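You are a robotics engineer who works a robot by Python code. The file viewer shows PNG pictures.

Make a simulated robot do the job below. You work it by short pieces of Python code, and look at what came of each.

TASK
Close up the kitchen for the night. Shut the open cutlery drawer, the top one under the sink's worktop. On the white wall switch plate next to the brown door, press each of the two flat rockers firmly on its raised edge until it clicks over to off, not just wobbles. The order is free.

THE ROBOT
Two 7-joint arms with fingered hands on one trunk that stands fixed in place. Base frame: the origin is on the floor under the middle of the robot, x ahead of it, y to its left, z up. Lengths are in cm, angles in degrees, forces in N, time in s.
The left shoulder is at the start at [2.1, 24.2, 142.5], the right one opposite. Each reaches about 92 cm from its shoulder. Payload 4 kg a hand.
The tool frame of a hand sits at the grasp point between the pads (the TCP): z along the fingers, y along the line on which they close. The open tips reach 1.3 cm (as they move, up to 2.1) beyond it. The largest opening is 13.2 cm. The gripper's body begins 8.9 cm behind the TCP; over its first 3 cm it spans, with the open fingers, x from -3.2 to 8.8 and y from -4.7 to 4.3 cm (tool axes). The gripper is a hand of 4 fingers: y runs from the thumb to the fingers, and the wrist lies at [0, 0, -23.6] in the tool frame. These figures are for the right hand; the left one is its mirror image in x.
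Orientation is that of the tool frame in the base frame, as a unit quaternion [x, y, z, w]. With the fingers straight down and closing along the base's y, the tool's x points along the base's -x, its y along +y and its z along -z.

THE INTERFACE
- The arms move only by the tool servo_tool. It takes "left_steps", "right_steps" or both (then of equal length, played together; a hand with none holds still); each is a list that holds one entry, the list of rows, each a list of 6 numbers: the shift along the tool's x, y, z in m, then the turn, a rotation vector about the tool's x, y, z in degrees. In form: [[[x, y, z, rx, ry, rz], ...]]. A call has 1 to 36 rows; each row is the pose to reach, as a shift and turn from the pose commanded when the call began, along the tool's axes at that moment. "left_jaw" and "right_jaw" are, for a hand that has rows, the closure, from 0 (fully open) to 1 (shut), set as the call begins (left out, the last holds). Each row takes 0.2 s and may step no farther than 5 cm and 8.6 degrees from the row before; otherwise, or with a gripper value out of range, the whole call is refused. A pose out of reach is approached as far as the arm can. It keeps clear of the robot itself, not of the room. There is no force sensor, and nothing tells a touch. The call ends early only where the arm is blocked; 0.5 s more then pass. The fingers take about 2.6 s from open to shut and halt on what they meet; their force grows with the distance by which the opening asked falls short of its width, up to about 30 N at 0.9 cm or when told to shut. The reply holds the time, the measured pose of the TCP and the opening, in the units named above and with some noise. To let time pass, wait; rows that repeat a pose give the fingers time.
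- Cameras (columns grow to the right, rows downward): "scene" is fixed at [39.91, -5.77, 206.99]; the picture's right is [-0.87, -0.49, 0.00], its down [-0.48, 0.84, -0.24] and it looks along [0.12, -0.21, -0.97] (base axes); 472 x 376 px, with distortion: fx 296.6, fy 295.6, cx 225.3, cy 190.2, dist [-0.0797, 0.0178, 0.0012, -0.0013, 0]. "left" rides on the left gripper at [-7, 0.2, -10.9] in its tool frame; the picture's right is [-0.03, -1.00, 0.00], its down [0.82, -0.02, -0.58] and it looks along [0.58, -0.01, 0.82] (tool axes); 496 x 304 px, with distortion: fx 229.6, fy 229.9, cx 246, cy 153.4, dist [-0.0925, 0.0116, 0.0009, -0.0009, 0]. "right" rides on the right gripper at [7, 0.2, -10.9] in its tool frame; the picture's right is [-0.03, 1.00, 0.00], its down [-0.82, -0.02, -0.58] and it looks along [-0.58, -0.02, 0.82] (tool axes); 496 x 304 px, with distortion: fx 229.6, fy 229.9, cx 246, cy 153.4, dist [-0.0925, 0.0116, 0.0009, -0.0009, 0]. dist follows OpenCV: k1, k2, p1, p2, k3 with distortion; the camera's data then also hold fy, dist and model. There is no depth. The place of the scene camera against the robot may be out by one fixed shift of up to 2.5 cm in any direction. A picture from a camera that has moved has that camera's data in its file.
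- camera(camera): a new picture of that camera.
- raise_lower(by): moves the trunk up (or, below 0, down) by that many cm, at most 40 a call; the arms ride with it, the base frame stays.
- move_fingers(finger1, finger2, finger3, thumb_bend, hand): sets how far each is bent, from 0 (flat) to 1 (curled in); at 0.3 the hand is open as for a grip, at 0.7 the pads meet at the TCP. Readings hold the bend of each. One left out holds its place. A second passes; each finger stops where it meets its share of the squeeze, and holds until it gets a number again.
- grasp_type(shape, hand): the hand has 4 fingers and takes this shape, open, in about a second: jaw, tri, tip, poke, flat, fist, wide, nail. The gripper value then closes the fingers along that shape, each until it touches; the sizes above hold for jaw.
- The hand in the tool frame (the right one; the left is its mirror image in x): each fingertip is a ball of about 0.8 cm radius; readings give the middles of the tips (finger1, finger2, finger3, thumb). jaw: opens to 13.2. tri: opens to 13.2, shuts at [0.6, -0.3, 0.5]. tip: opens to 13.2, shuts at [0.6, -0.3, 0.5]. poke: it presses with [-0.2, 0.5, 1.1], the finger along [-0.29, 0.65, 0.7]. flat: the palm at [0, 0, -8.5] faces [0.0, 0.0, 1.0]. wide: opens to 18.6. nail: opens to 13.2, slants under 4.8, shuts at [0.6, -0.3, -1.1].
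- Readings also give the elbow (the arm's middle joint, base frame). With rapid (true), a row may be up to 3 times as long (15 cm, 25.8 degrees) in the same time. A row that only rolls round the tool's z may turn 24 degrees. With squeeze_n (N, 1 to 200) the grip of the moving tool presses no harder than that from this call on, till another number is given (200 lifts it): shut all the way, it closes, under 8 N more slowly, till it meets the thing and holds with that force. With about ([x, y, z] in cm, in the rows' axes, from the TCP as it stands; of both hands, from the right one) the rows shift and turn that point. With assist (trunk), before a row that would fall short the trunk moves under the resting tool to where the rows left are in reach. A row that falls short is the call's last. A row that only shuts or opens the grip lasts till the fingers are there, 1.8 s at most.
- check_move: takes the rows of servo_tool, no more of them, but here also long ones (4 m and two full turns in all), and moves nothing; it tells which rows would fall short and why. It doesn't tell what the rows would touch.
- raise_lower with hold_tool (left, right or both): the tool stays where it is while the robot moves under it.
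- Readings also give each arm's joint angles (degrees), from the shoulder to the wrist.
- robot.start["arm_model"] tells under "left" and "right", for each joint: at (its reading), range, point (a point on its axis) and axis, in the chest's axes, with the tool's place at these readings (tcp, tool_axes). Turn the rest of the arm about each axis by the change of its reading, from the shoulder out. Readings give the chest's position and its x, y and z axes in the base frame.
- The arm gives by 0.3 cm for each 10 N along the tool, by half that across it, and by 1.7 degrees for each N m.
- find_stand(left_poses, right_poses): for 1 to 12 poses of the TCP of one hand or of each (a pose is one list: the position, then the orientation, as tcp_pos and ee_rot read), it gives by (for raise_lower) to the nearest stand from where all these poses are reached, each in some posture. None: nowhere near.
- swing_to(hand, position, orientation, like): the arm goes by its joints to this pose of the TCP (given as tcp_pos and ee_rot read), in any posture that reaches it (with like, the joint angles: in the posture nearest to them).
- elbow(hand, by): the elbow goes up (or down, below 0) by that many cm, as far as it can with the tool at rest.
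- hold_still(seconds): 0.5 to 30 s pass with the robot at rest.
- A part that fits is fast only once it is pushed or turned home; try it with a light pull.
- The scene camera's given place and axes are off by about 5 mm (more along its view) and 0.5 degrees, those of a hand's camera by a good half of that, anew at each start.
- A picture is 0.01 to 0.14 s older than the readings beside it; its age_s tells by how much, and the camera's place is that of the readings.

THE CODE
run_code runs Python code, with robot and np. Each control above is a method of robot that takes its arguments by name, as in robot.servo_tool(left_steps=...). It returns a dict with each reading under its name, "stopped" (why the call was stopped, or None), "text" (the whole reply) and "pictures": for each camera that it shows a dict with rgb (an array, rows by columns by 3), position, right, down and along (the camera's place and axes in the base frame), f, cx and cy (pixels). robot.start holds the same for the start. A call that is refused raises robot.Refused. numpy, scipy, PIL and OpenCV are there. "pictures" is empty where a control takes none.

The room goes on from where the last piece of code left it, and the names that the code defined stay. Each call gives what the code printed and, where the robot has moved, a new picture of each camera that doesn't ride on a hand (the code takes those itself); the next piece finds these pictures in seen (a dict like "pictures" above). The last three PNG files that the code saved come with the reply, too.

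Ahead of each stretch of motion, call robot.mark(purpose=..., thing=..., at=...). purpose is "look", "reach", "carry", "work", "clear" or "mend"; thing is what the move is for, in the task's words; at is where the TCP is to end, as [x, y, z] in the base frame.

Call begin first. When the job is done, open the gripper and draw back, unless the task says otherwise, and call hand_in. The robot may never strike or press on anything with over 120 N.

Request:
begin()

```text
The code runs in /workdir/runs/start0.
clock: 0.0
left_tcp_pos: [39.37, -6.87, 137.02]
left_ee_rot: [0.0, 1.0, 0.0, 0.0]
left_opening: 13.16
left_shape: jaw
left_bend: [0.3, 0.3, 0.3, 0.3]
left_fingertips: [[-1.87, 7.37, 0.48], [1.84, 7.43, 0.47], [1.79, -7.38, 0.48], [-1.87, -7.36, 0.49]]
left_joint angles: [107.8, 6.2, -80.0, 91.9, -71.8, 100.8, -1.0]
left_elbow: [35.88, 24.93, 153.43]
right_tcp_pos: [40.31, -52.44, 141.42]
right_ee_rot: [0.0, 1.0, -0.001, 0.0]
right_opening: 13.19
right_shape: jaw
right_bend: [0.3, 0.3, 0.3, 0.3]
right_fingertips: [[1.81, 7.39, 0.54], [-1.83, 7.35, 0.49], [-1.8, -7.36, 0.49], [1.79, -7.4, 0.6]]
right_joint angles: [111.8, -9.4, 78.4, 89.6, 68.1, 104.3, 4.8]
right_elbow: [34.52, -21.51, 156.04]
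trunk travel left (down, up): [-65.0, 10.5]
chest position: [0.19, 0.04, 142.27]
chest axes: [[1.0, -0.0002, -0.0037], [0.0002, 1.0, 0.0], [0.0037, 0.0, 1.0]]
at 0 s; pictures: scene
```

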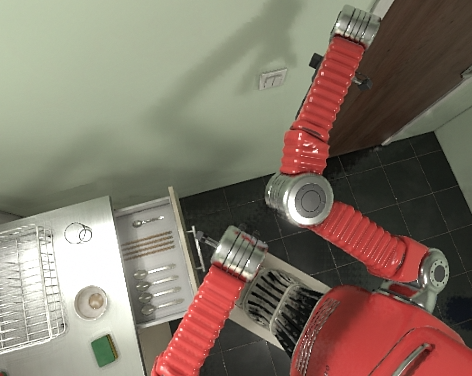

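```python
from PIL import Image
import cv2, json
print(robot.start.keys())
print(robot.start['arm_model'])
pics={}
for c in ['scene','left','right']:
    r=robot.camera(camera=c)
    p=r['pictures'][c]
    pics[c]=p
    print(c,{k:v for k,v in p.items() if k!='rgb'})
    im=Image.fromarray(p['rgb']); im=im.resize((im.width*3,im.height*3),Image.BICUBIC); im.save(f'{c}0.png')
print(r['text'])
```

```text
dict_keys(['stopped', 'text', 'clock', 'left_tcp_pos', 'left_ee_rot', 'left_opening', 'left_shape', 'left_bend', 'left_fingertips', 'left_joint angles', 'left_elbow', 'right_tcp_pos', 'right_ee_rot', 'right_opening', 'right_shape', 'right_bend', 'right_fingertips', 'right_joint angles', 'right_elbow', 'trunk travel left (down, up)', 'chest position', 'chest axes', 'pictures', 'arm_model'])
{'left': {'at': [107.76, 6.21, -79.99, 91.88, -71.79, 100.83, -1.05], 'range': [[-66.0, 170.0], [-23.0, 147.0], [-147.0, 147.0], [2.0, 144.0], [-164.0, 164.0], [-115.0, 115.0], [-172.0, 172.0]], 'point': [[1.87, 17.05, 0.15], [1.87, 24.24, 0.15], [11.91, 25.39, 3.38], [35.49, 25.05, 11.51], [38.59, 15.03, 14.43], [38.97, -6.77, 18.61], [38.99, -6.77, 13.11]], 'axis': [[0.0, -1.0, 0.0], [-0.3059, 0.0, 0.9521], [-0.9465, -0.1082, -0.3041], [0.3191, -0.1728, -0.9318], [-0.0171, 0.982, -0.188], [0.9998, 0.0181, 0.0037], [-0.0037, 0.0001, 1.0]], 'slides': [False, False, False, False, False, False, False], 'tcp': [39.06, -6.77, -5.03], 'tool_axes': [[-1.0, 0.0001, -0.0037], [0.0001, 1.0, -0.0001], [0.0037, -0.0001, -1.0]]}, 'right': {'at': [111.76, -9.4, 78.41, 89.61, 68.09, 104.34, 4.81], 'range': [[-66.0, 170.0], [-23.0, 147.0], [-147.0, 147.0], [2.0, 144.0], [-164.0, 164.0], [-115.0, 115.0], [-172.0, 172.0]], 'point': [[1.87, -17.04, 0.15], [1.87, -24.23, 0.15], [11.59, -22.5, 4.04], [34.49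, -21.44, 13.87], [38.15, -30.99, 17.59], [39.93, -52.42, 23.11], [39.95, -52.42, 17.61]], 'axis': [[0.0, -1.0, 0.0], [0.3716, 0.0, -0.9284], [0.9159, 0.1634, 0.3666], [0.3945, -0.1982, -0.8973], [0.0802, -0.9653, 0.2485], [0.9965, 0.0838, 0.0037], [0.0038, -0.0006, -1.0]], 'slides': [False, False, False, False, False, False, False], 'tcp': [40.02, -52.43, -0.53], 'tool_axes': [[-1.0, 0.0, -0.0038], [0.0, 1.0, -0.0006], [0.0038, -0.0006, -1.0]]}}
scene {'position': array([ 39.91,  -5.77, 206.99]), 'right': array([-0.8691, -0.4947,  0.    ]), 'down': array([-0.4805,  0.8441, -0.238 ]), 'along': array([ 0.1177, -0.2068, -0.9713]), 'f': 296.6, 'cx': 225.3, 'cy': 190.2, 'fy': 295.6, 'dist': array([-0.0797,  0.0178,  0.0012, -0.0013,  0.    ]), 'model': 'radial', 'age_s': 0.046}
left {'position': array([ 46.27,  -6.82, 147.75]), 'right': array([ 2.450e-02, -9.997e-01, -9.000e-04]), 'down': array([-0.815 , -0.0205,  0.5792]), 'along': array([-0.579 , -0.0135, -0.8152]), 'f': 229.6, 'cx': 246.0, 'cy': 153.4, 'fy': 229.9, 'dist': array([-0.0925,  0.0116,  0.0009, -0.0009,  0.    ]), 'model': 'radial', 'age_s': 0.054}
right {'position': array([ 33.46, -52.3 , 152.4 ]), 'right': array([ 2.650e-02,  9.997e-01, -9.000e-04]), 'down': array([ 0.8176, -0.0211,  0.5755]), 'along': array([ 0.5752, -0.016 , -0.8179]), 'f': 229.6, 'cx': 246.0, 'cy': 153.4, 'fy': 229.9, 'dist': array([-0.0925,  0.0116,  0.0009, -0.0009,  0.    ]), 'model': 'radial', 'age_s': 0.048}
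taken
at 0 s; pictures: scene0.png, left0.png, right0.png
```

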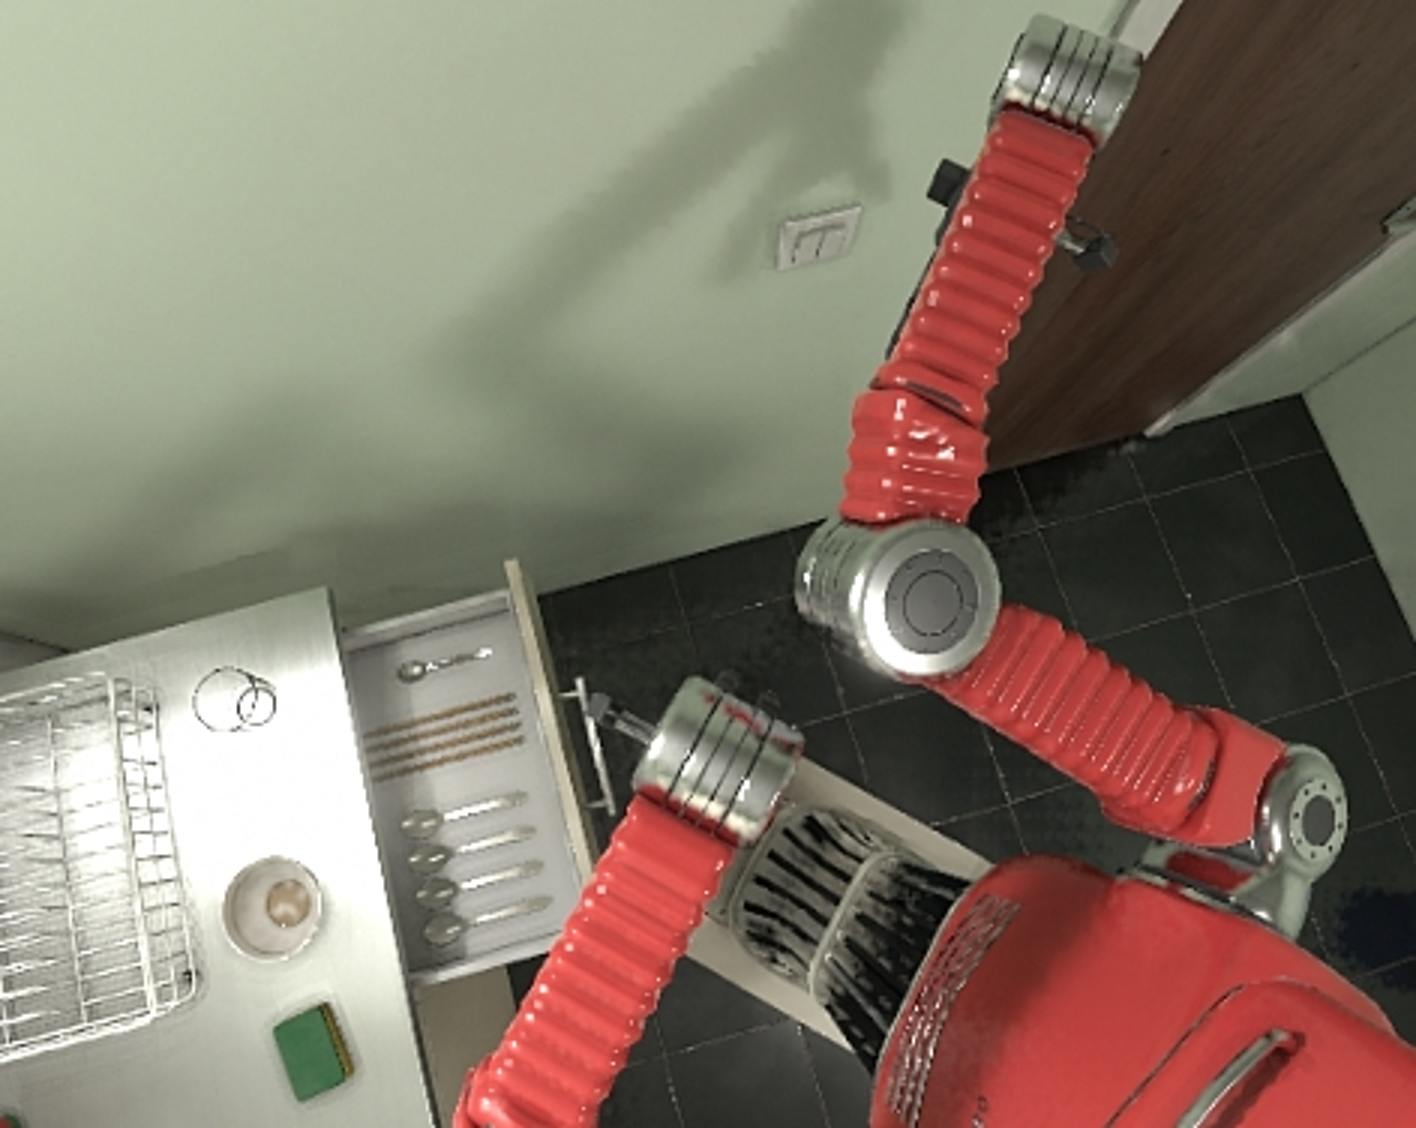

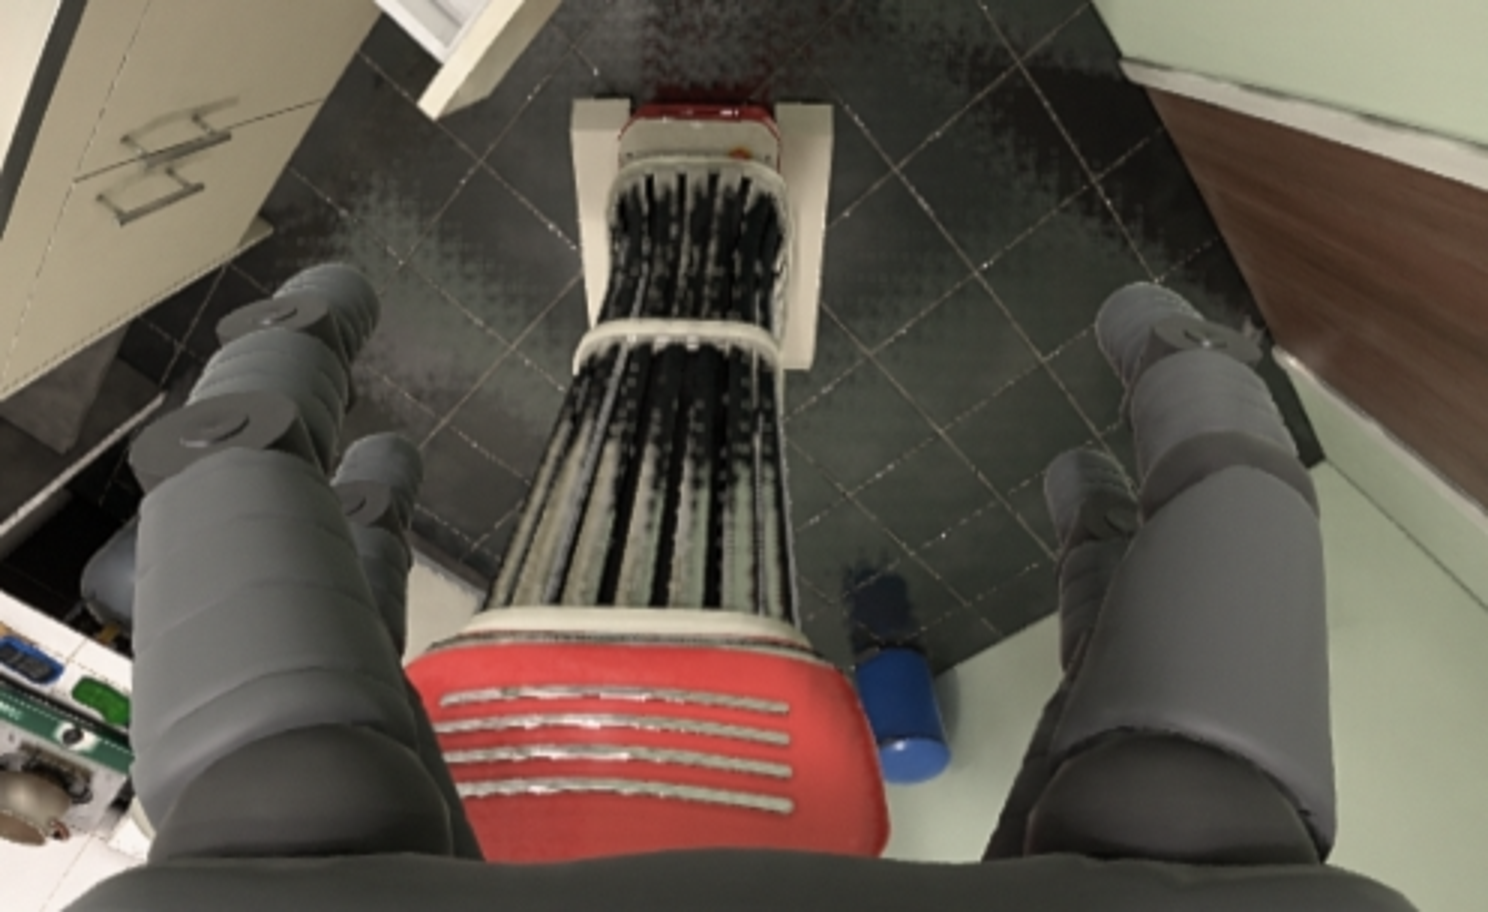

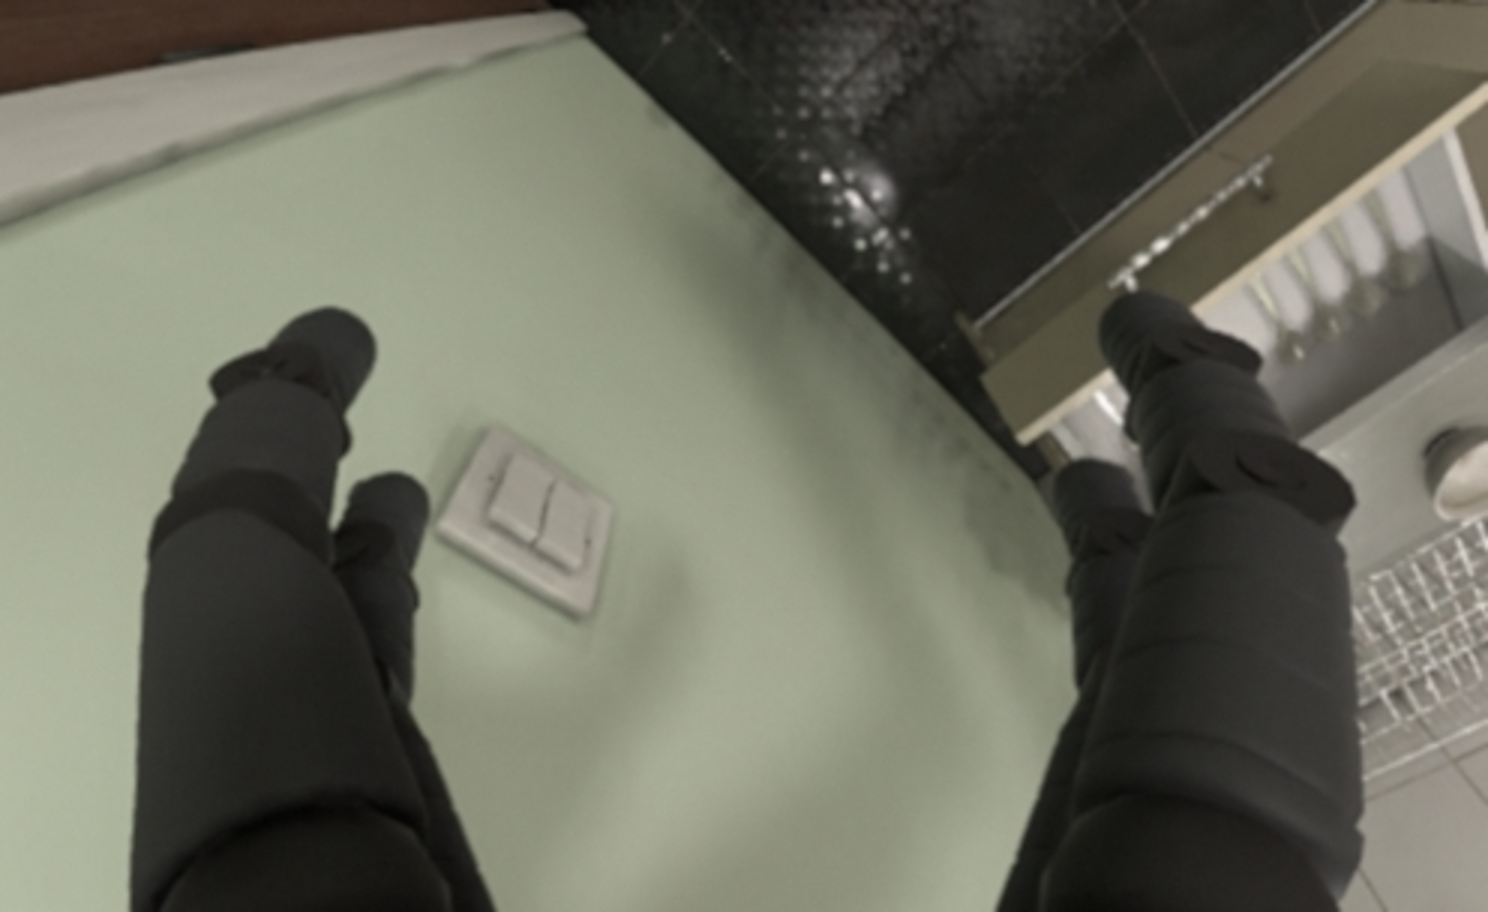

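```python
from scipy.spatial.transform import Rotation as Rot
def grab(c,n=6):
    ps=[robot.camera(camera=c)['pictures'][c] for _ in range(n)]
    p=dict(ps[-1])
    p['rgb']=np.mean([q['rgb'].astype(float) for q in ps],0)
    for k in ['position','right','down','along']:
        p[k]=np.mean([q[k] for q in ps],0)
    return p
def KD(p):
    return np.array([[p['f'],0,p['cx']],[0,p['fy'],p['cy']],[0,0,1.]]),np.array(p['dist'],float)
def RM(p):
    M=np.array([p['right'],p['down'],p['along']]).T
    U,S,Vt=np.linalg.svd(M); return U@Vt
def ray(p,u,v):
    K,D=KD(p)
    n=cv2.undistortPointsIter(np.array([[[u,v]]],float),K,D,None,None,(cv2.TERM_CRITERIA_COUNT|cv2.TERM_CRITERIA_EPS,50,1e-9))[0,0]
    d=RM(p)@np.array([n[0],n[1],1]); return np.array(p['position'],float),d/np.linalg.norm(d)
def proj(p,X):
    K,D=KD(p)
    Xc=(np.atleast_2d(np.array(X,float))-p['position'])@RM(p)
    return cv2.projectPoints(Xc,np.zeros(3),np.zeros(3),K,D)[0].reshape(-1,2)
def tri(*obs):
    A=np.zeros((3,3));b=np.zeros(3);rs=[]
    for p,u,v in obs:
        o,d=ray(p,u,v);M=np.eye(3)-np.outer(d,d);A+=M;b+=M@o;rs.append((o,M))
    X=np.linalg.solve(A,b)
    return X,[round(float(np.linalg.norm(M@(X-o))),2) for o,M in rs]
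def onplane(p,u,v,n,c):
    o,d=ray(p,u,v);n=np.array(n,float);return o+d*(c-n@o)/(n@d)
def onz(p,u,v,z): return onplane(p,u,v,[0,0,1],z)
from PIL import ImageDraw
def zoom(p,box,s,name,gain=None,pts=None,grid=10):
    x0,y0,x1,y1=box
    a=p['rgb'][y0:y1,x0:x1].astype(np.float32)
    if gain=='auto':
        lo,hi=np.percentile(a,0.5),np.percentile(a,99.7);a=(a-lo)/(hi-lo)*255
    elif gain: a=a*gain
    a=cv2.resize(a,None,fx=s,fy=s,interpolation=cv2.INTER_CUBIC)
    im=Image.fromarray(np.clip(a,0,255).astype(np.uint8));d=ImageDraw.Draw(im)
    if grid:
        for x in range((x0+grid-1)//grid*grid,x1,grid):
            X=(x-x0+.5)*s;d.line([X,0,X,8],fill=(255,255,0));d.text((X+2,8),str(x),fill=(255,255,0))
        for y in range((y0+grid-1)//grid*grid,y1,grid):
            Y=(y-y0+.5)*s;d.line([0,Y,8,Y],fill=(255,255,0));d.text((10,Y-4),str(y),fill=(255,255,0))
    if pts is not None:
        for u,v in pts:
            X=(u-x0+.5)*s;Y=(v-y0+.5)*s;d.ellipse([X-3,Y-3,X+3,Y+3],outline=(255,0,0))
    im.save(name)
S0=grab('scene',10);L0=grab('left',10);R0=grab('right',10)
zoom(S0,(250,58,300,100),20,'a.png','auto')
zoom(R0,(135,132,215,215),12,'b.png','auto')
zoom(S0,(100,175,230,345),7,'c.png')
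```

```text
at 0 s; pictures: a.png, b.png, c.png
```

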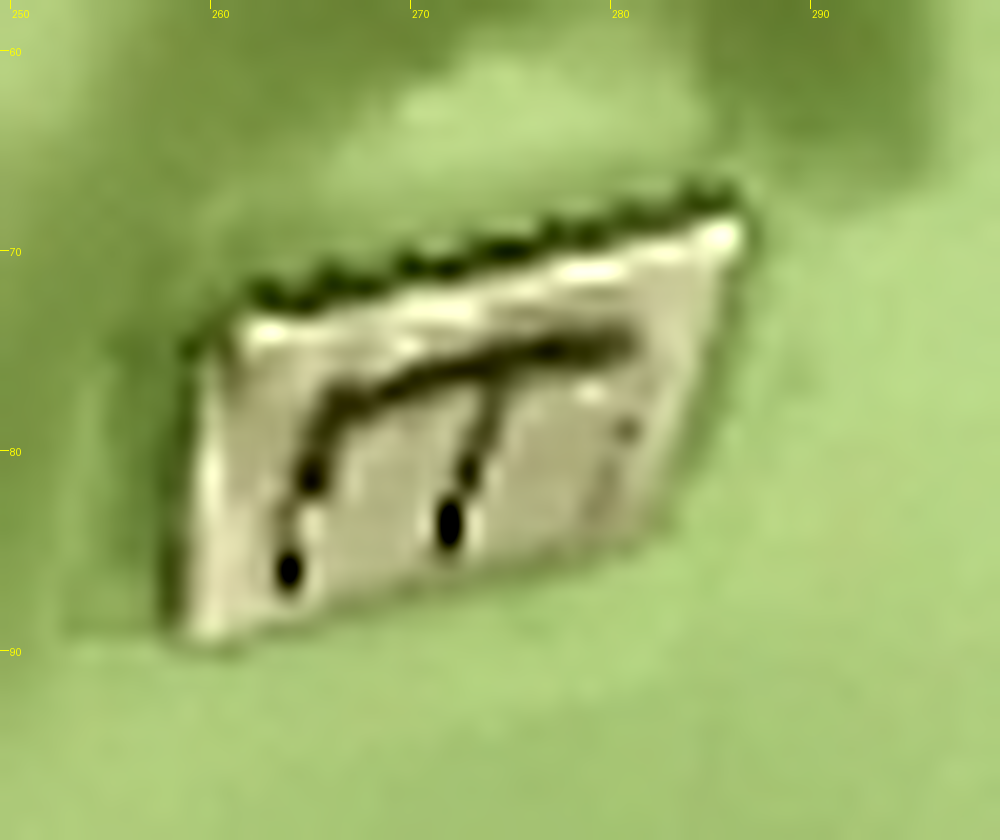

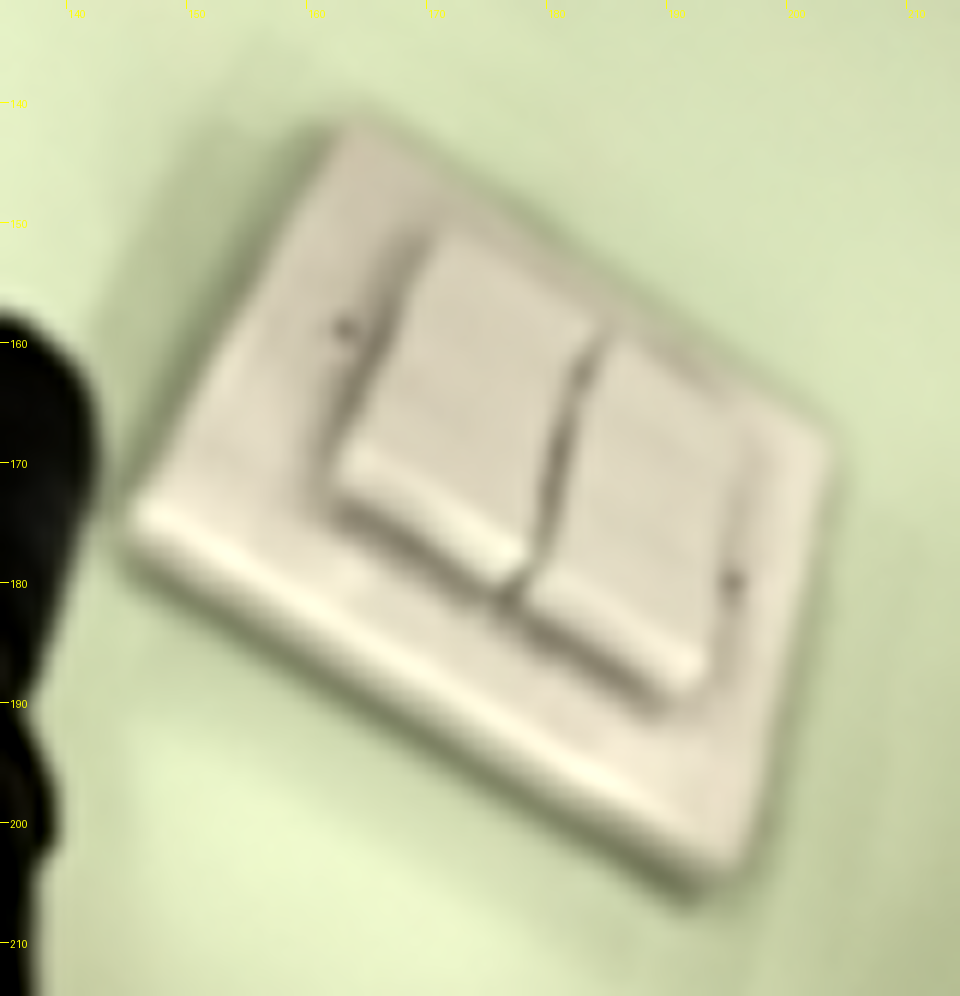

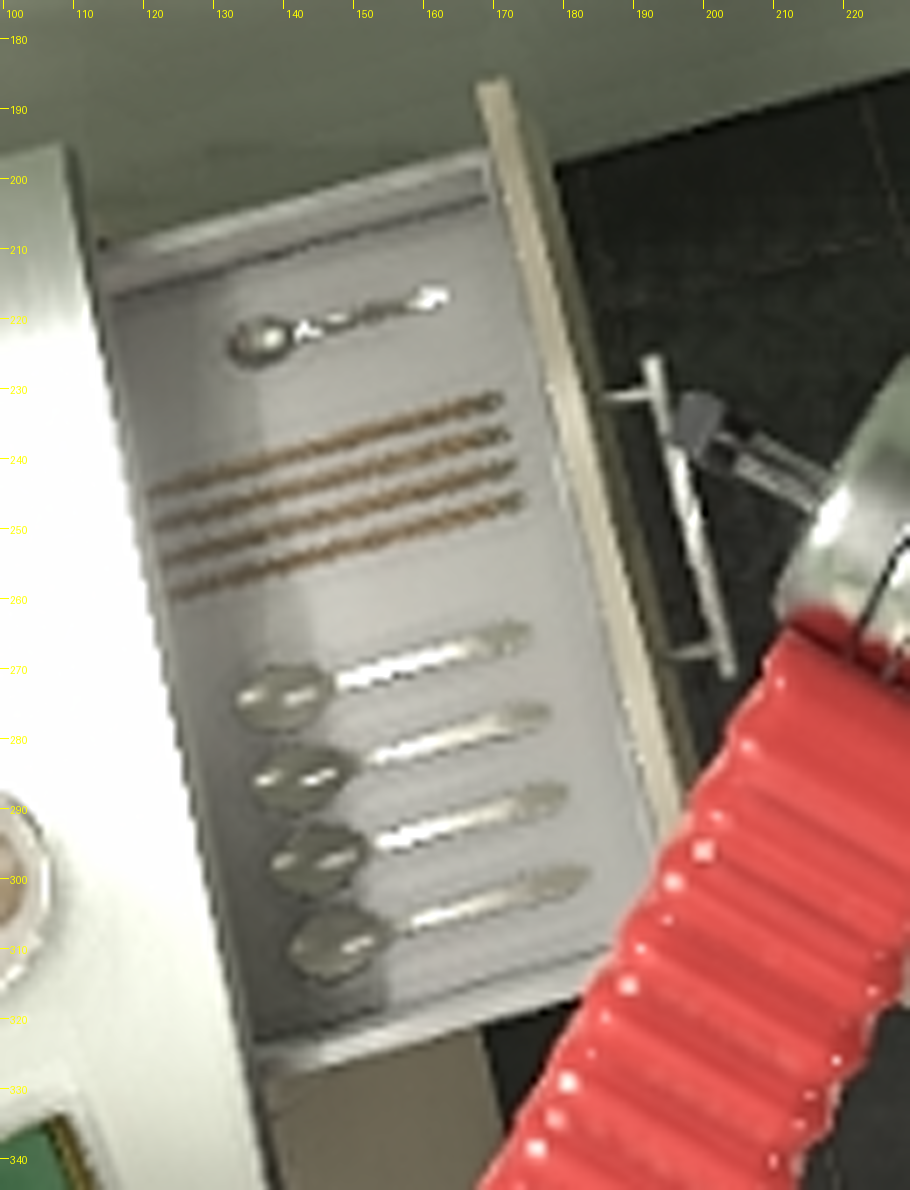

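```python
zoom(R0,(310,10,496,190),6,'a.png',1.3)
zoom(L0,(0,0,200,110),6,'b.png')
zoom(R0,(0,0,380,200),3,'c.png',2,grid=20)
np.set_printoptions(precision=2,suppress=True)
# plate corners
for n,s,r in [('top door side',(286,69),(145.5,174.3)),('top far',(260.5,74),(195.5,203.5)),('bot far',(259.3,89.5),(203.5,167.5)),('bot door',(282.5,84),(164.5,141.5)),('screw',(280.9,79),(163.2,158.8)),('split top',(274.3,76.3),(177.2,181.2))]:
    print(n,tri((S0,*s),(R0,*r)))
print('wall-floor')
for uv in [(180,197.7),(228,185.3),(270,174),(333,158),(380,145),(433,131.5)]: print(onz(S0,*uv,0))
for uv in [(197,12),(250,64),(300,114),(345,160)]: print(onz(R0,*uv,0))
```

```text
top door side (array([ 52.28, -65.55, 129.37]), [0.62, 0.62])
top far (array([ 58.33, -60.02, 129.02]), [0.49, 0.49])
bot far (array([ 57.83, -59.96, 121.1 ]), [0.53, 0.53])
bot door (array([ 51.98, -65.3 , 121.76]), [0.52, 0.52])
screw (array([ 52.79, -64.53, 125.16]), [0.66, 0.66])
split top (array([ 54.47, -62.04, 128.32]), [0.59, 0.59])
wall-floor
[ 90.41 -29.01   0.  ]
[ 65.11 -53.98   0.  ]
[ 42.67 -76.62   0.  ]
[   7.28 -111.37    0.  ]
[ -20.37 -139.71    0.  ]
[ -54.1  -173.01    0.  ]
[ 39.19 -81.12   0.  ]
[ 70.33 -50.82   0.  ]
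[106.55 -14.95  -0.  ]
[149.56  28.05   0.  ]
at 0 s; pictures: a.png, b.png, c.png
```

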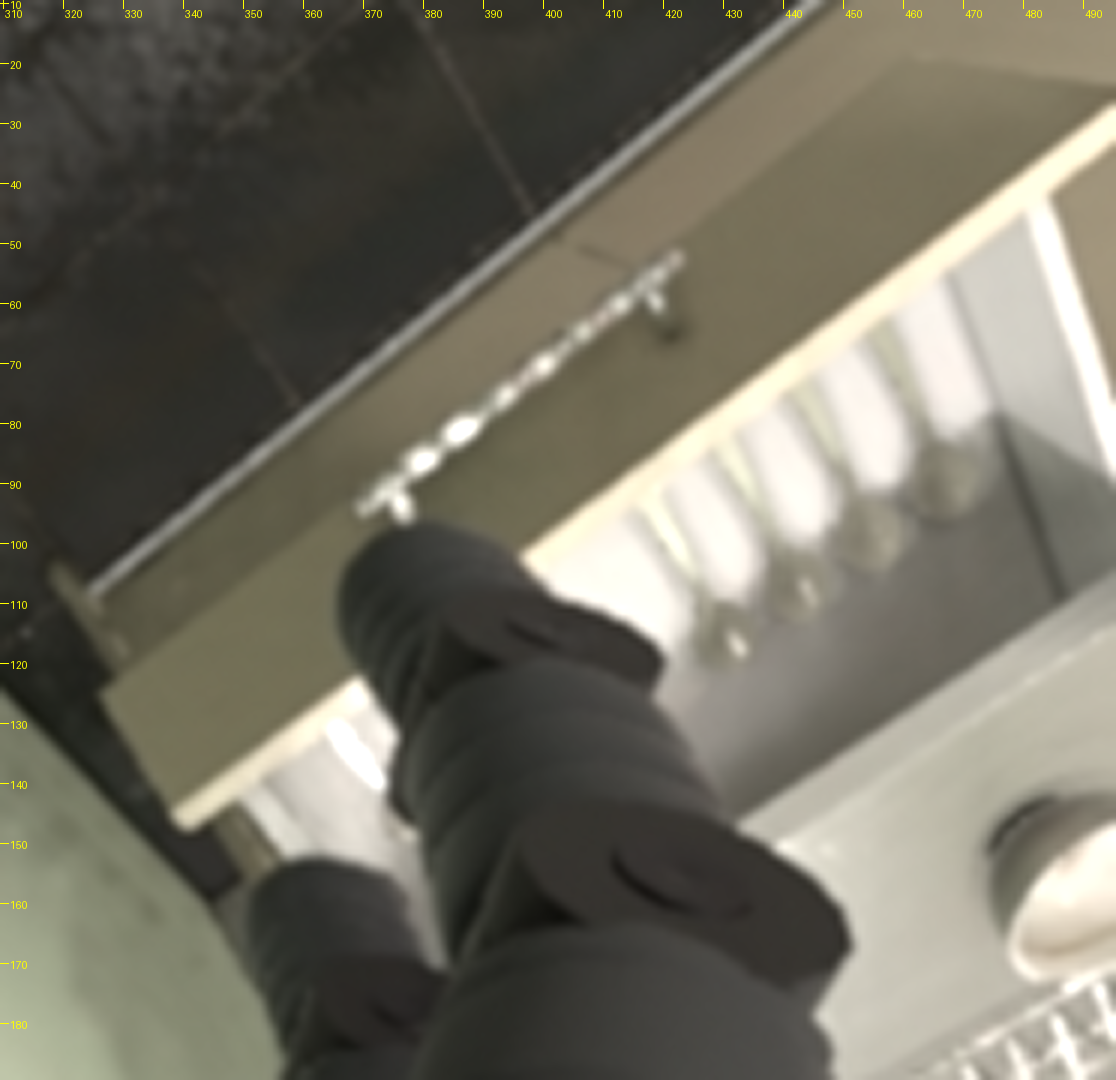

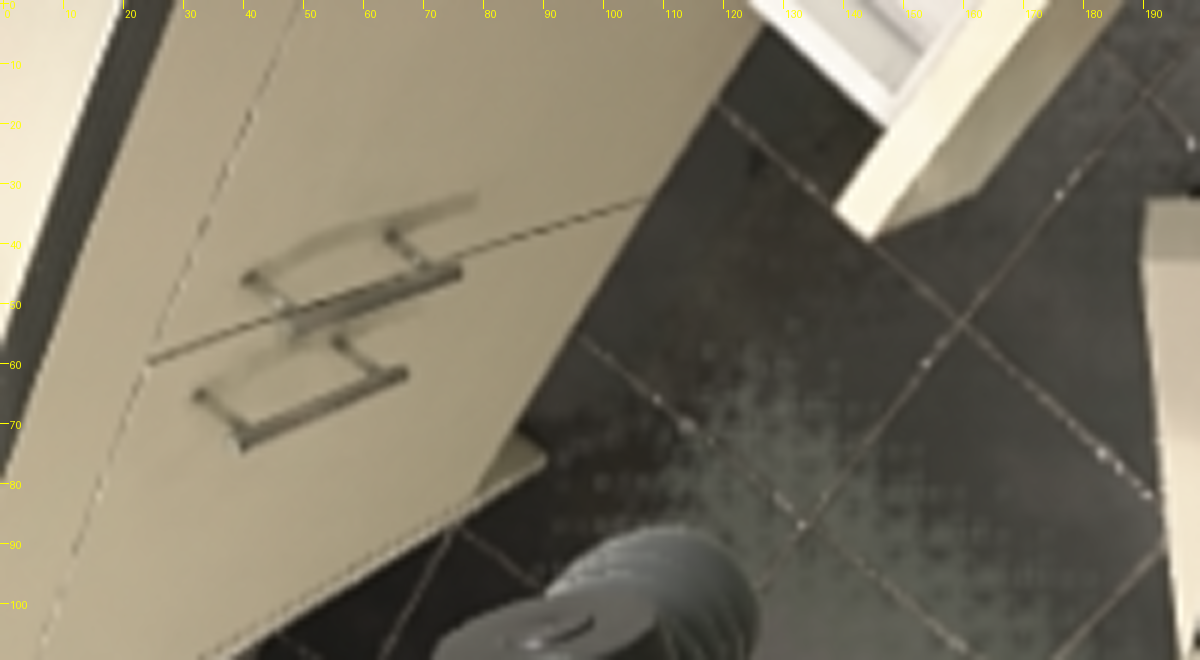

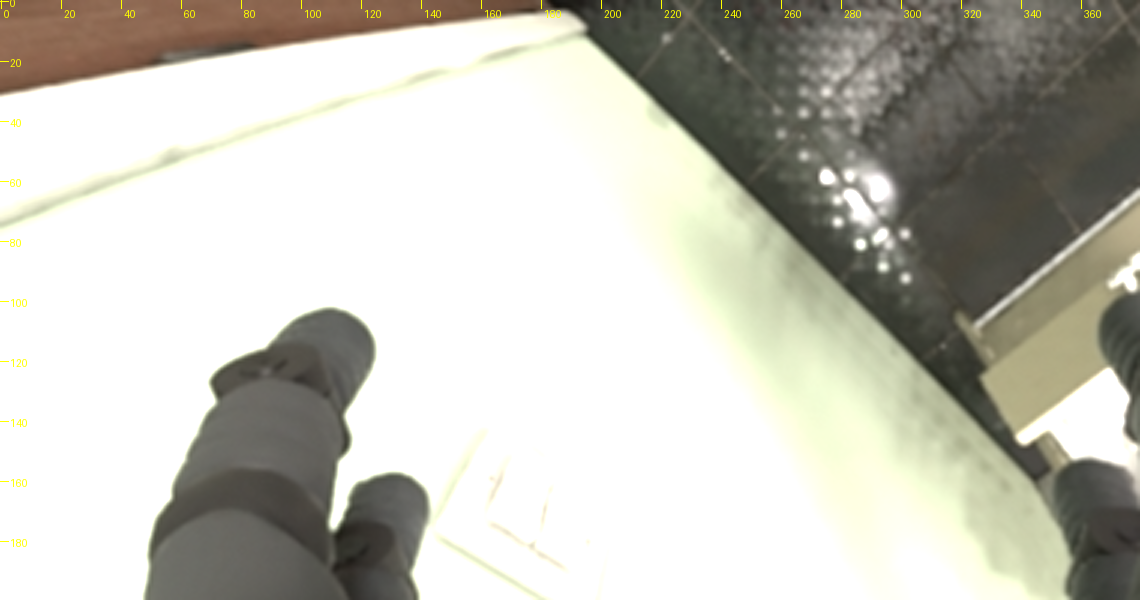

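```python
A=np.array([1,1,0])/2**.5; N=np.array([1,-1,0])/2**.5; Z=np.array([0,0,1.])
def room(X): return np.array([X@A,X@N,X[2]])
def base(a,n,z): return a*A+n*N+z*Z
for n,s,r in [('front top corner wall side outer',(172,186),(338,145)),('front top corner wall side inner',(167.7,187),(340.5,148)),
              ('handle end wall',(192.7,225.3),(369.3,94.3)),('handle end near',(203.7,271),(423,52.3)),
              ('spoon1',(140,274),(430,116)),('spoon4',(147.7,309),(467,89)),
              ('top door side',(286,69),(145.5,174.3)),('top far',(260.5,74),(195.5,203.5)),('bot far',(259.3,89.5),(203.5,167.5)),('bot door',(282.5,84),(164.5,141.5))]:
    X,e=tri((S0,*s),(R0,*r));print(n,X,room(X),e)
X,e=tri((L0,147.5,19.5),(R0,482,42.5));print('side top at front',X,room(X),e)
for z in (84,86,88):
    print(z,'L corner',room(onz(L0,144.5,39.5,z)),room(onz(L0,138.5,34.5,z)),'S corner',room(onz(S0,172,186,z)),'R',room(onz(R0,338,145,z)),room(onz(R0,495,27,z)))
for z in (88,90,92):
    print(z,'worktop edge',room(onz(S0,109,195.5,z)),room(onz(S0,134,322,z)),room(onz(R0,438,150,z)),room(onz(R0,495,112,z)),room(onz(L0,19,0,z)),room(onz(L0,0,52,z)))
```

```text
front top corner wall side outer [ 75.07 -22.11  88.32] [37.45 68.71 88.32] [0.78, 0.78]
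front top corner wall side inner [ 76.45 -20.88  88.12] [39.29 68.83 88.12] [0.77, 0.77]
handle end wall [ 59.97 -12.47  81.77] [33.59 51.22 81.77] [0.52, 0.52]
handle end near [46.34  1.54 81.66] [33.86 31.68 81.66] [0.49, 0.49]
spoon1 [69.45 16.16 78.18] [60.54 37.68 78.18] [0.74, 0.74]
spoon4 [58.8  26.55 78.23] [60.35 22.8  78.23] [0.53, 0.53]
top door side [ 52.28 -65.55 129.37] [ -9.38  83.32 129.37] [0.62, 0.62]
top far [ 58.33 -60.02 129.02] [ -1.2   83.69 129.02] [0.49, 0.49]
bot far [ 57.83 -59.96 121.1 ] [ -1.51  83.29 121.1 ] [0.53, 0.53]
bot door [ 51.98 -65.3  121.76] [ -9.42  82.93 121.76] [0.52, 0.52]
side top at front [41.99 16.88 85.61] [41.63 17.76 85.61] [0.52, 0.52]
84 L corner [39.6 12.2 84. ] [41.44 12.13 84.  ] S corner [37.73 69.22 84.  ] R [41.26 70.06 84.  ] [41.46 12.57 84.  ]
86 L corner [39.23 13.   86.  ] [41.01 12.92 86.  ] S corner [37.51 68.62 86.  ] R [39.66 69.78 86.  ] [39.86 13.97 86.  ]
88 L corner [38.86 13.79 88.  ] [40.59 13.72 88.  ] S corner [37.29 68.02 88.  ] R [38.06 69.51 88.  ] [38.26 15.38 88.  ]
88 worktop edge [63.63 71.04 88.  ] [63.46 19.79 88.  ] [67.4  44.29 88.  ] [67.29 22.72 88.  ] [66.82  0.07 88.  ] [ 66.92 -16.5   88.  ]
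90 worktop edge [62.97 70.39 90.  ] [62.8 20.  90. ] [64.9  44.79 90.  ] [64.79 23.9  90.  ] [65.52  1.32 90.  ] [ 65.62 -14.69  90.  ]
92 worktop edge [62.3  69.73 92.  ] [62.14 20.21 92.  ] [62.39 45.3  92.  ] [62.28 25.08 92.  ] [64.21  2.58 92.  ] [ 64.31 -12.88  92.  ]
at 0 s; pictures: none, as the robot has not moved
```

```python
c=83.3
for n,uv in [('screwD',(163.2,158.8)),('screwF',(195.6,180)),('D top d',(163,170.3)),('D top s',(178.5,178.3)),('D bot d',(171.5,151)),('D bot s',(184,159)),('F top s',(179.5,180.5)),('F top f',(193,187.5)),('F bot s',(186,160)),('F bot f',(196,166.5)),('base top d',(162.5,173.5)),('base top s',(176.8,181.5)),('base top f',(190,190)),('split t',(179.8,176)),('split b',(183.5,161.5))]:
    print(n,room(onplane(R0,*uv,N,c)))
print(room(R0['position']))
def quat(x,y,z): return Rot.from_matrix(np.array([x,y,z]).T).as_quat()
qR=quat(-A,-Z,N)
print(qR)
def rel(p0,R0_,p,R):
    return list(R0_.T@(np.array(p)-p0)/100)+list(np.degrees(Rot.from_matrix(R0_.T@R).as_rotvec()))
st=robot.start
p0=np.array(st['right_tcp_pos']);Rr0=Rot.from_quat(st['right_ee_rot']).as_matrix()
Rp=Rot.from_quat(qR).as_matrix()
rows=[rel(p0,Rr0,base(-5.3,73,126),Rp),rel(p0,Rr0,base(-6.5,82,127),Rp),rel(p0,Rr0,base(-4,82,123),Rp)]
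print(rows)
print(robot.check_move(right_steps=[rows])['text'])
```

```text
screwD [ -8.54  83.3  125.73]
screwF [ -2.65  83.3  125.77]
D top d [ -7.86  83.3  127.8 ]
D top s [ -5.34  83.3  127.5 ]
D bot d [ -7.92  83.3  123.1 ]
D bot s [ -5.57  83.3  123.01]
F top s [ -5.09  83.3  127.78]
F top f [ -2.75  83.3  127.52]
F bot s [ -5.19  83.3  122.93]
F bot f [ -3.2   83.3  122.88]
base top d [ -7.74  83.3  128.4 ]
base top s [ -5.42  83.3  128.24]
base top f [ -3.11  83.3  128.3 ]
split t [ -5.27  83.3  126.93]
split b [ -5.5   83.3  123.61]
[-13.32  60.64 152.4 ]
[-0.27  0.65 -0.65  0.27]
[[np.float64(-0.0756112908632926), np.float64(-0.028956151448305625), np.float64(0.15425822076111723), np.float64(84.81620687605425), np.float64(-35.20235757787882), np.float64(-35.13202319710383)], [np.float64(-0.13076561979584325), np.float64(-0.1011008988596943), np.float64(0.14440249040020967), np.float64(84.81620687605425), np.float64(-35.20235757787882), np.float64(-35.13202319710383)], [np.float64(-0.14844328932550696), np.float64(-0.08334326476533423), np.float64(0.18436705509658563), np.float64(84.81620687605425), np.float64(-35.20235757787882), np.float64(-35.13202319710383)]]
every row is in reach
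right fingertips at the last pose, as now bent (base frame): [[54.1, -62.4, 115.8], [56.7, -59.8, 115.8], [56.7, -59.9, 130.6], [54.1, -62.4, 130.6]]
at 0 s; pictures: scene
```

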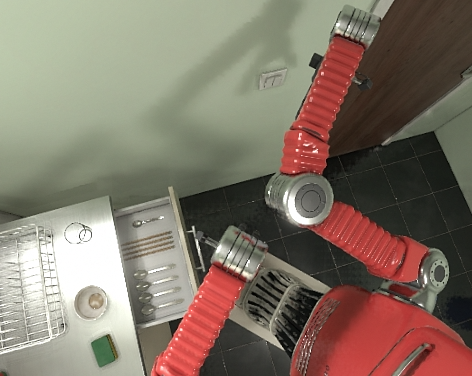

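```python
from scipy.spatial.transform import Slerp
cmd={'right':(np.array(st['right_tcp_pos'],float),Rot.from_quat(st['right_ee_rot']).as_matrix()),
     'left':(np.array(st['left_tcp_pos'],float),Rot.from_quat(st['left_ee_rot']).as_matrix())}
def rel(p0,R0_,p,R):
    return [float(v) for v in list(R0_.T@(np.array(p)-p0)/100)+list(np.degrees(Rot.from_matrix(R0_.T@R).as_rotvec()))]
def ease(n):
    t=np.arange(1,n+1)/n; return 0.5*t+0.5*(1-np.cos(np.pi*t))/2 if n<6 else (0.25*t+0.75*(1-np.cos(np.pi*t))/2)
def seg(p0,R0_,p1,R1,n,via=None):
    sl=Slerp([0,1],Rot.from_matrix([R0_,R1]));out=[]
    for s in ease(n):
        s=min(s,1.0)
        p=p0+(p1-p0)*s if via is None else (1-s)**2*p0+2*s*(1-s)*via+s*s*p1
        out.append((p,sl(s).as_matrix()))
    return out
def torows(h,poses):
    p0,R0_=cmd[h];return [rel(p0,R0_,p,R) for p,R in poses]
def steps(h,poses):
    ps=[cmd[h]]+poses
    return max(np.linalg.norm(b[0]-a[0]) for a,b in zip(ps,ps[1:])),max(np.degrees(Rot.from_matrix(a[1].T@b[1]).magnitude()) for a,b in zip(ps,ps[1:]))
def show(r,h):
    p=np.array(r[h+'_tcp_pos']);print(h,'t',r['clock'],'stopped',r['stopped'],'room',room(p),'cmd',room(cmd[h][0]),'rot err',np.degrees(Rot.from_matrix(cmd[h][1].T@Rot.from_quat(r[h+'_ee_rot']).as_matrix()).as_rotvec()))
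    print('  tips',r[h+'_fingertips'],'bend',r[h+'_bend'],'joints',r[h+'_joint angles'],'elbow',room(np.array(r[h+'_elbow'])))
def go(h,poses,**kw):
    r=robot.servo_tool(**{h+'_steps':[torows(h,poses)]},**kw)
    cmd[h]=poses[-1];show(r,h);return r
P1=base(-6.8,73.5,127.6)
path=seg(*cmd['right'],P1,Rp,18)
print(steps('right',path))
chk=robot.check_move(right_steps=[torows('right',path)])['text'];print(chk)
if chk.startswith('every row is in reach'):
    robot.mark(purpose='reach',thing='door-side rocker on the wall switch plate',at=[float(v) for v in P1])
    r=robot.grasp_type(shape='poke',hand='right');show(r,'right')
    r=go('right',path);print(r['text'])
    R1=grab('right',8)
    zoom(R1,(0,0,496,304),3,'a.png',grid=20)
```

```text
(np.float64(1.2661132135805448), np.float64(7.768137267192263))
every row is in reach
right fingertips at the last pose, as now bent (base frame): [[46.2, -58.4, 120.4], [48.7, -55.8, 120.4], [48.7, -55.8, 135.2], [46.1, -58.4, 135.2]]
right t 1.6 stopped None room [ -8.53  65.58 141.4 ] cmd [ -8.58  65.58 141.42] rot err [ 0.    0.11 -0.  ]
  tips [[1.8, 1.01, -3.11], [-1.74, 0.91, -3.02], [-1.76, -0.9, -3.01], [0.09, 0.08, 0.53]] bend [0.8, 0.8, 0.8, 0.31] joints [111.7, -9.5, 78.4, 89.7, 68.1, 104.3, 4.8] elbow [  9.3   39.68 155.9 ]
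right t 7.6 stopped None room [ -6.87  73.5  127.77] cmd [ -6.8  73.5 127.6] rot err [-0.15  0.13  0.06]
  tips [[1.81, 1.07, -3.31], [-1.79, 1.09, -3.34], [-1.82, -1.09, -3.21], [0.02, -0.04, 0.57]] bend [0.81, 0.81, 0.81, 0.31] joints [113.2, -9.0, 142.4, 128.1, 28.7, -76.6, 36.6] elbow [ 10.42  39.42 154.15]
clock: 7.6
left_tcp_pos: [39.36, -6.85, 136.97]
left_ee_rot: [0.0, 1.0, 0.0, -0.001]
left_opening: 13.16
left_shape: jaw
left_bend: [0.3, 0.3, 0.3, 0.3]
left_fingertips: [[-1.87, 7.37, 0.48], [1.84, 7.43, 0.47], [1.79, -7.38, 0.48], [-1.87, -7.36, 0.49]]
left_joint angles: [107.7, 6.2, -80.0, 91.9, -71.8, 100.8, -1.1]
left_elbow: [35.46, 25.12, 153.44]
right_tcp_pos: [47.11, -56.83, 127.77]
right_ee_rot: [-0.27, 0.655, -0.653, 0.27]
right_opening: 0.0
right_shape: poke
right_bend: [0.81, 0.81, 0.81, 0.31]
right_fingertips: [[1.81, 1.07, -3.31], [-1.79, 1.09, -3.34], [-1.82, -1.09, -3.21], [0.02, -0.04, 0.57]]
right_joint angles: [113.2, -9.0, 142.4, 128.1, 28.7, -76.6, 36.6]
right_elbow: [35.24, -20.51, 154.15]
right joints allow a turn about the tool's z of: [140.0, -20.0]
trunk travel left (down, up): [-65.0, 10.5]
chest position: [0.19, 0.04, 142.23]
chest axes: [[1.0, 0.0, -0.0037], [0.0, 1.0, 0.0], [0.0037, 0.0, 1.0]]
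at 8 s; pictures: scene, a.png
```

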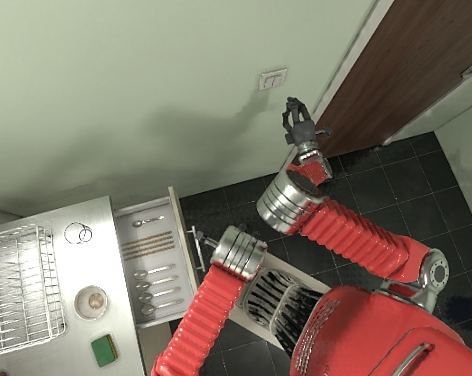

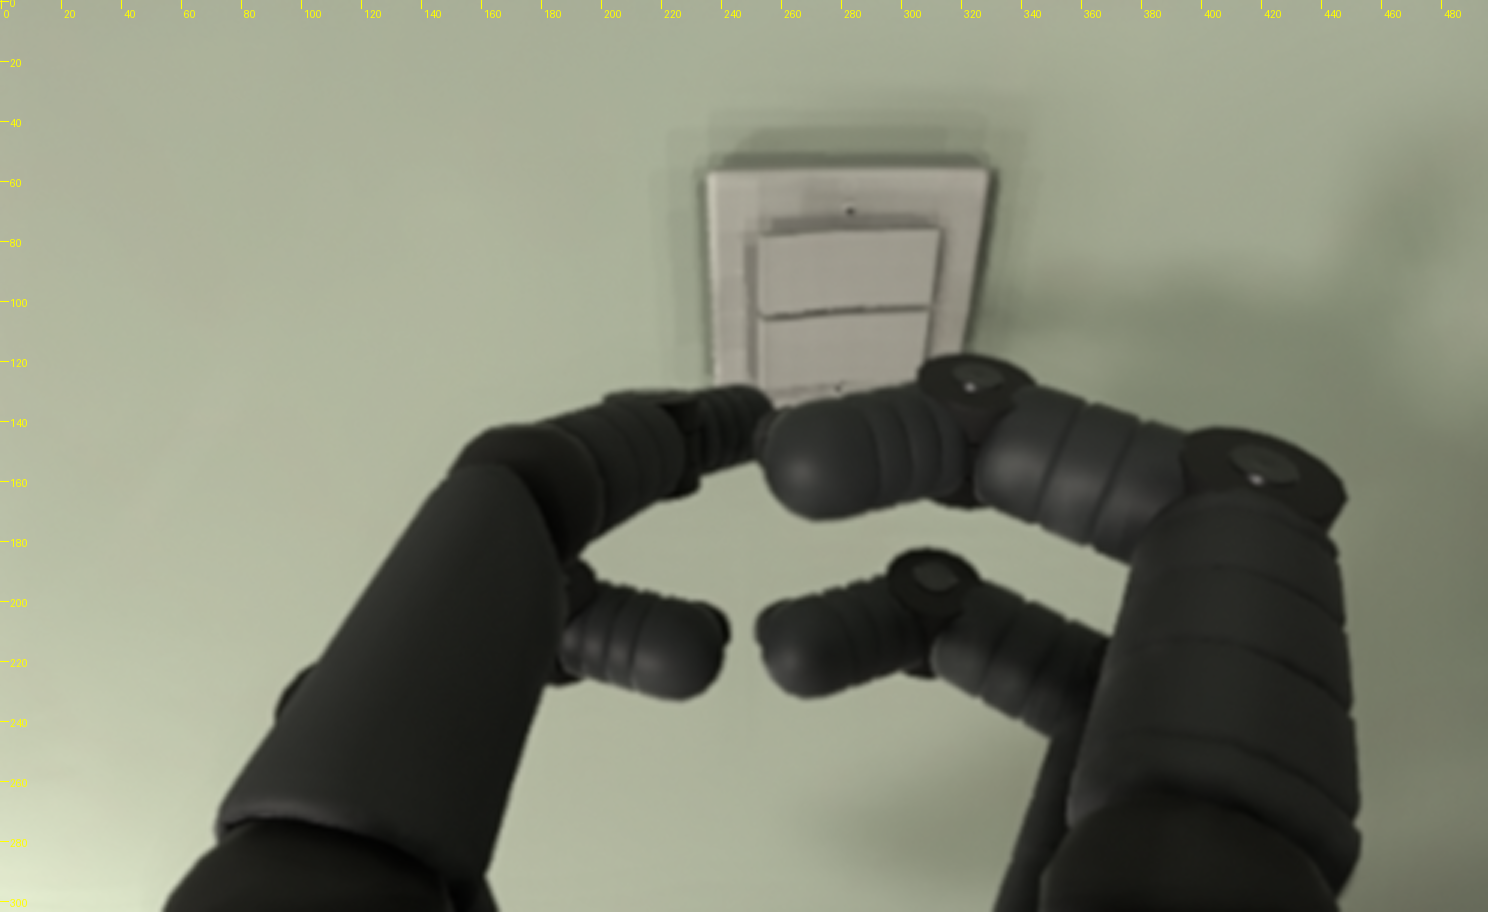

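```python
zoom(R1,(225,45,340,145),11,'a.png',1.4)
S1=grab('scene',10)
zoom(S1,(250,58,340,160),10,'b.png')
print(room(R1['position']))
for n,a,b in [('screwD',(163.2,158.8),(283,69.8)),('screwF',(195.6,180),(279,128.5)),('plate top door',(145.5,174.3),(236,57)),('plate bot door',(164.5,141.5),(329.5,56)),
              ('D top d',(163,170.3),(252.7,78)),('D bot d',(171.5,151),(312.3,75.7)),('split top',(179,179.3),(253.5,105)),('split bot',(185,159.3),(309,101.5))]:
    X,e=tri((R0,*a),(R1,*b));print(n,room(X),e)
```

```text
[-13.75  62.61 127.61]
screwD [ -8.09  84.48 124.27] [0.2, 0.2]
screwF [ -1.91  84.37 124.37] [0.22, 0.22]
plate top door [ -9.27  84.83 128.63] [0.19, 0.19]
plate bot door [ -9.15  84.94 119.87] [0.13, 0.13]
D top d [ -7.54  83.86 127.13] [0.18, 0.18]
D bot d [ -7.44  84.56 121.4 ] [0.17, 0.17]
split top [ -4.9   83.71 127.09] [0.16, 0.16]
split bot [ -4.87  84.35 121.47] [0.15, 0.15]
at 8 s; pictures: a.png, b.png
```

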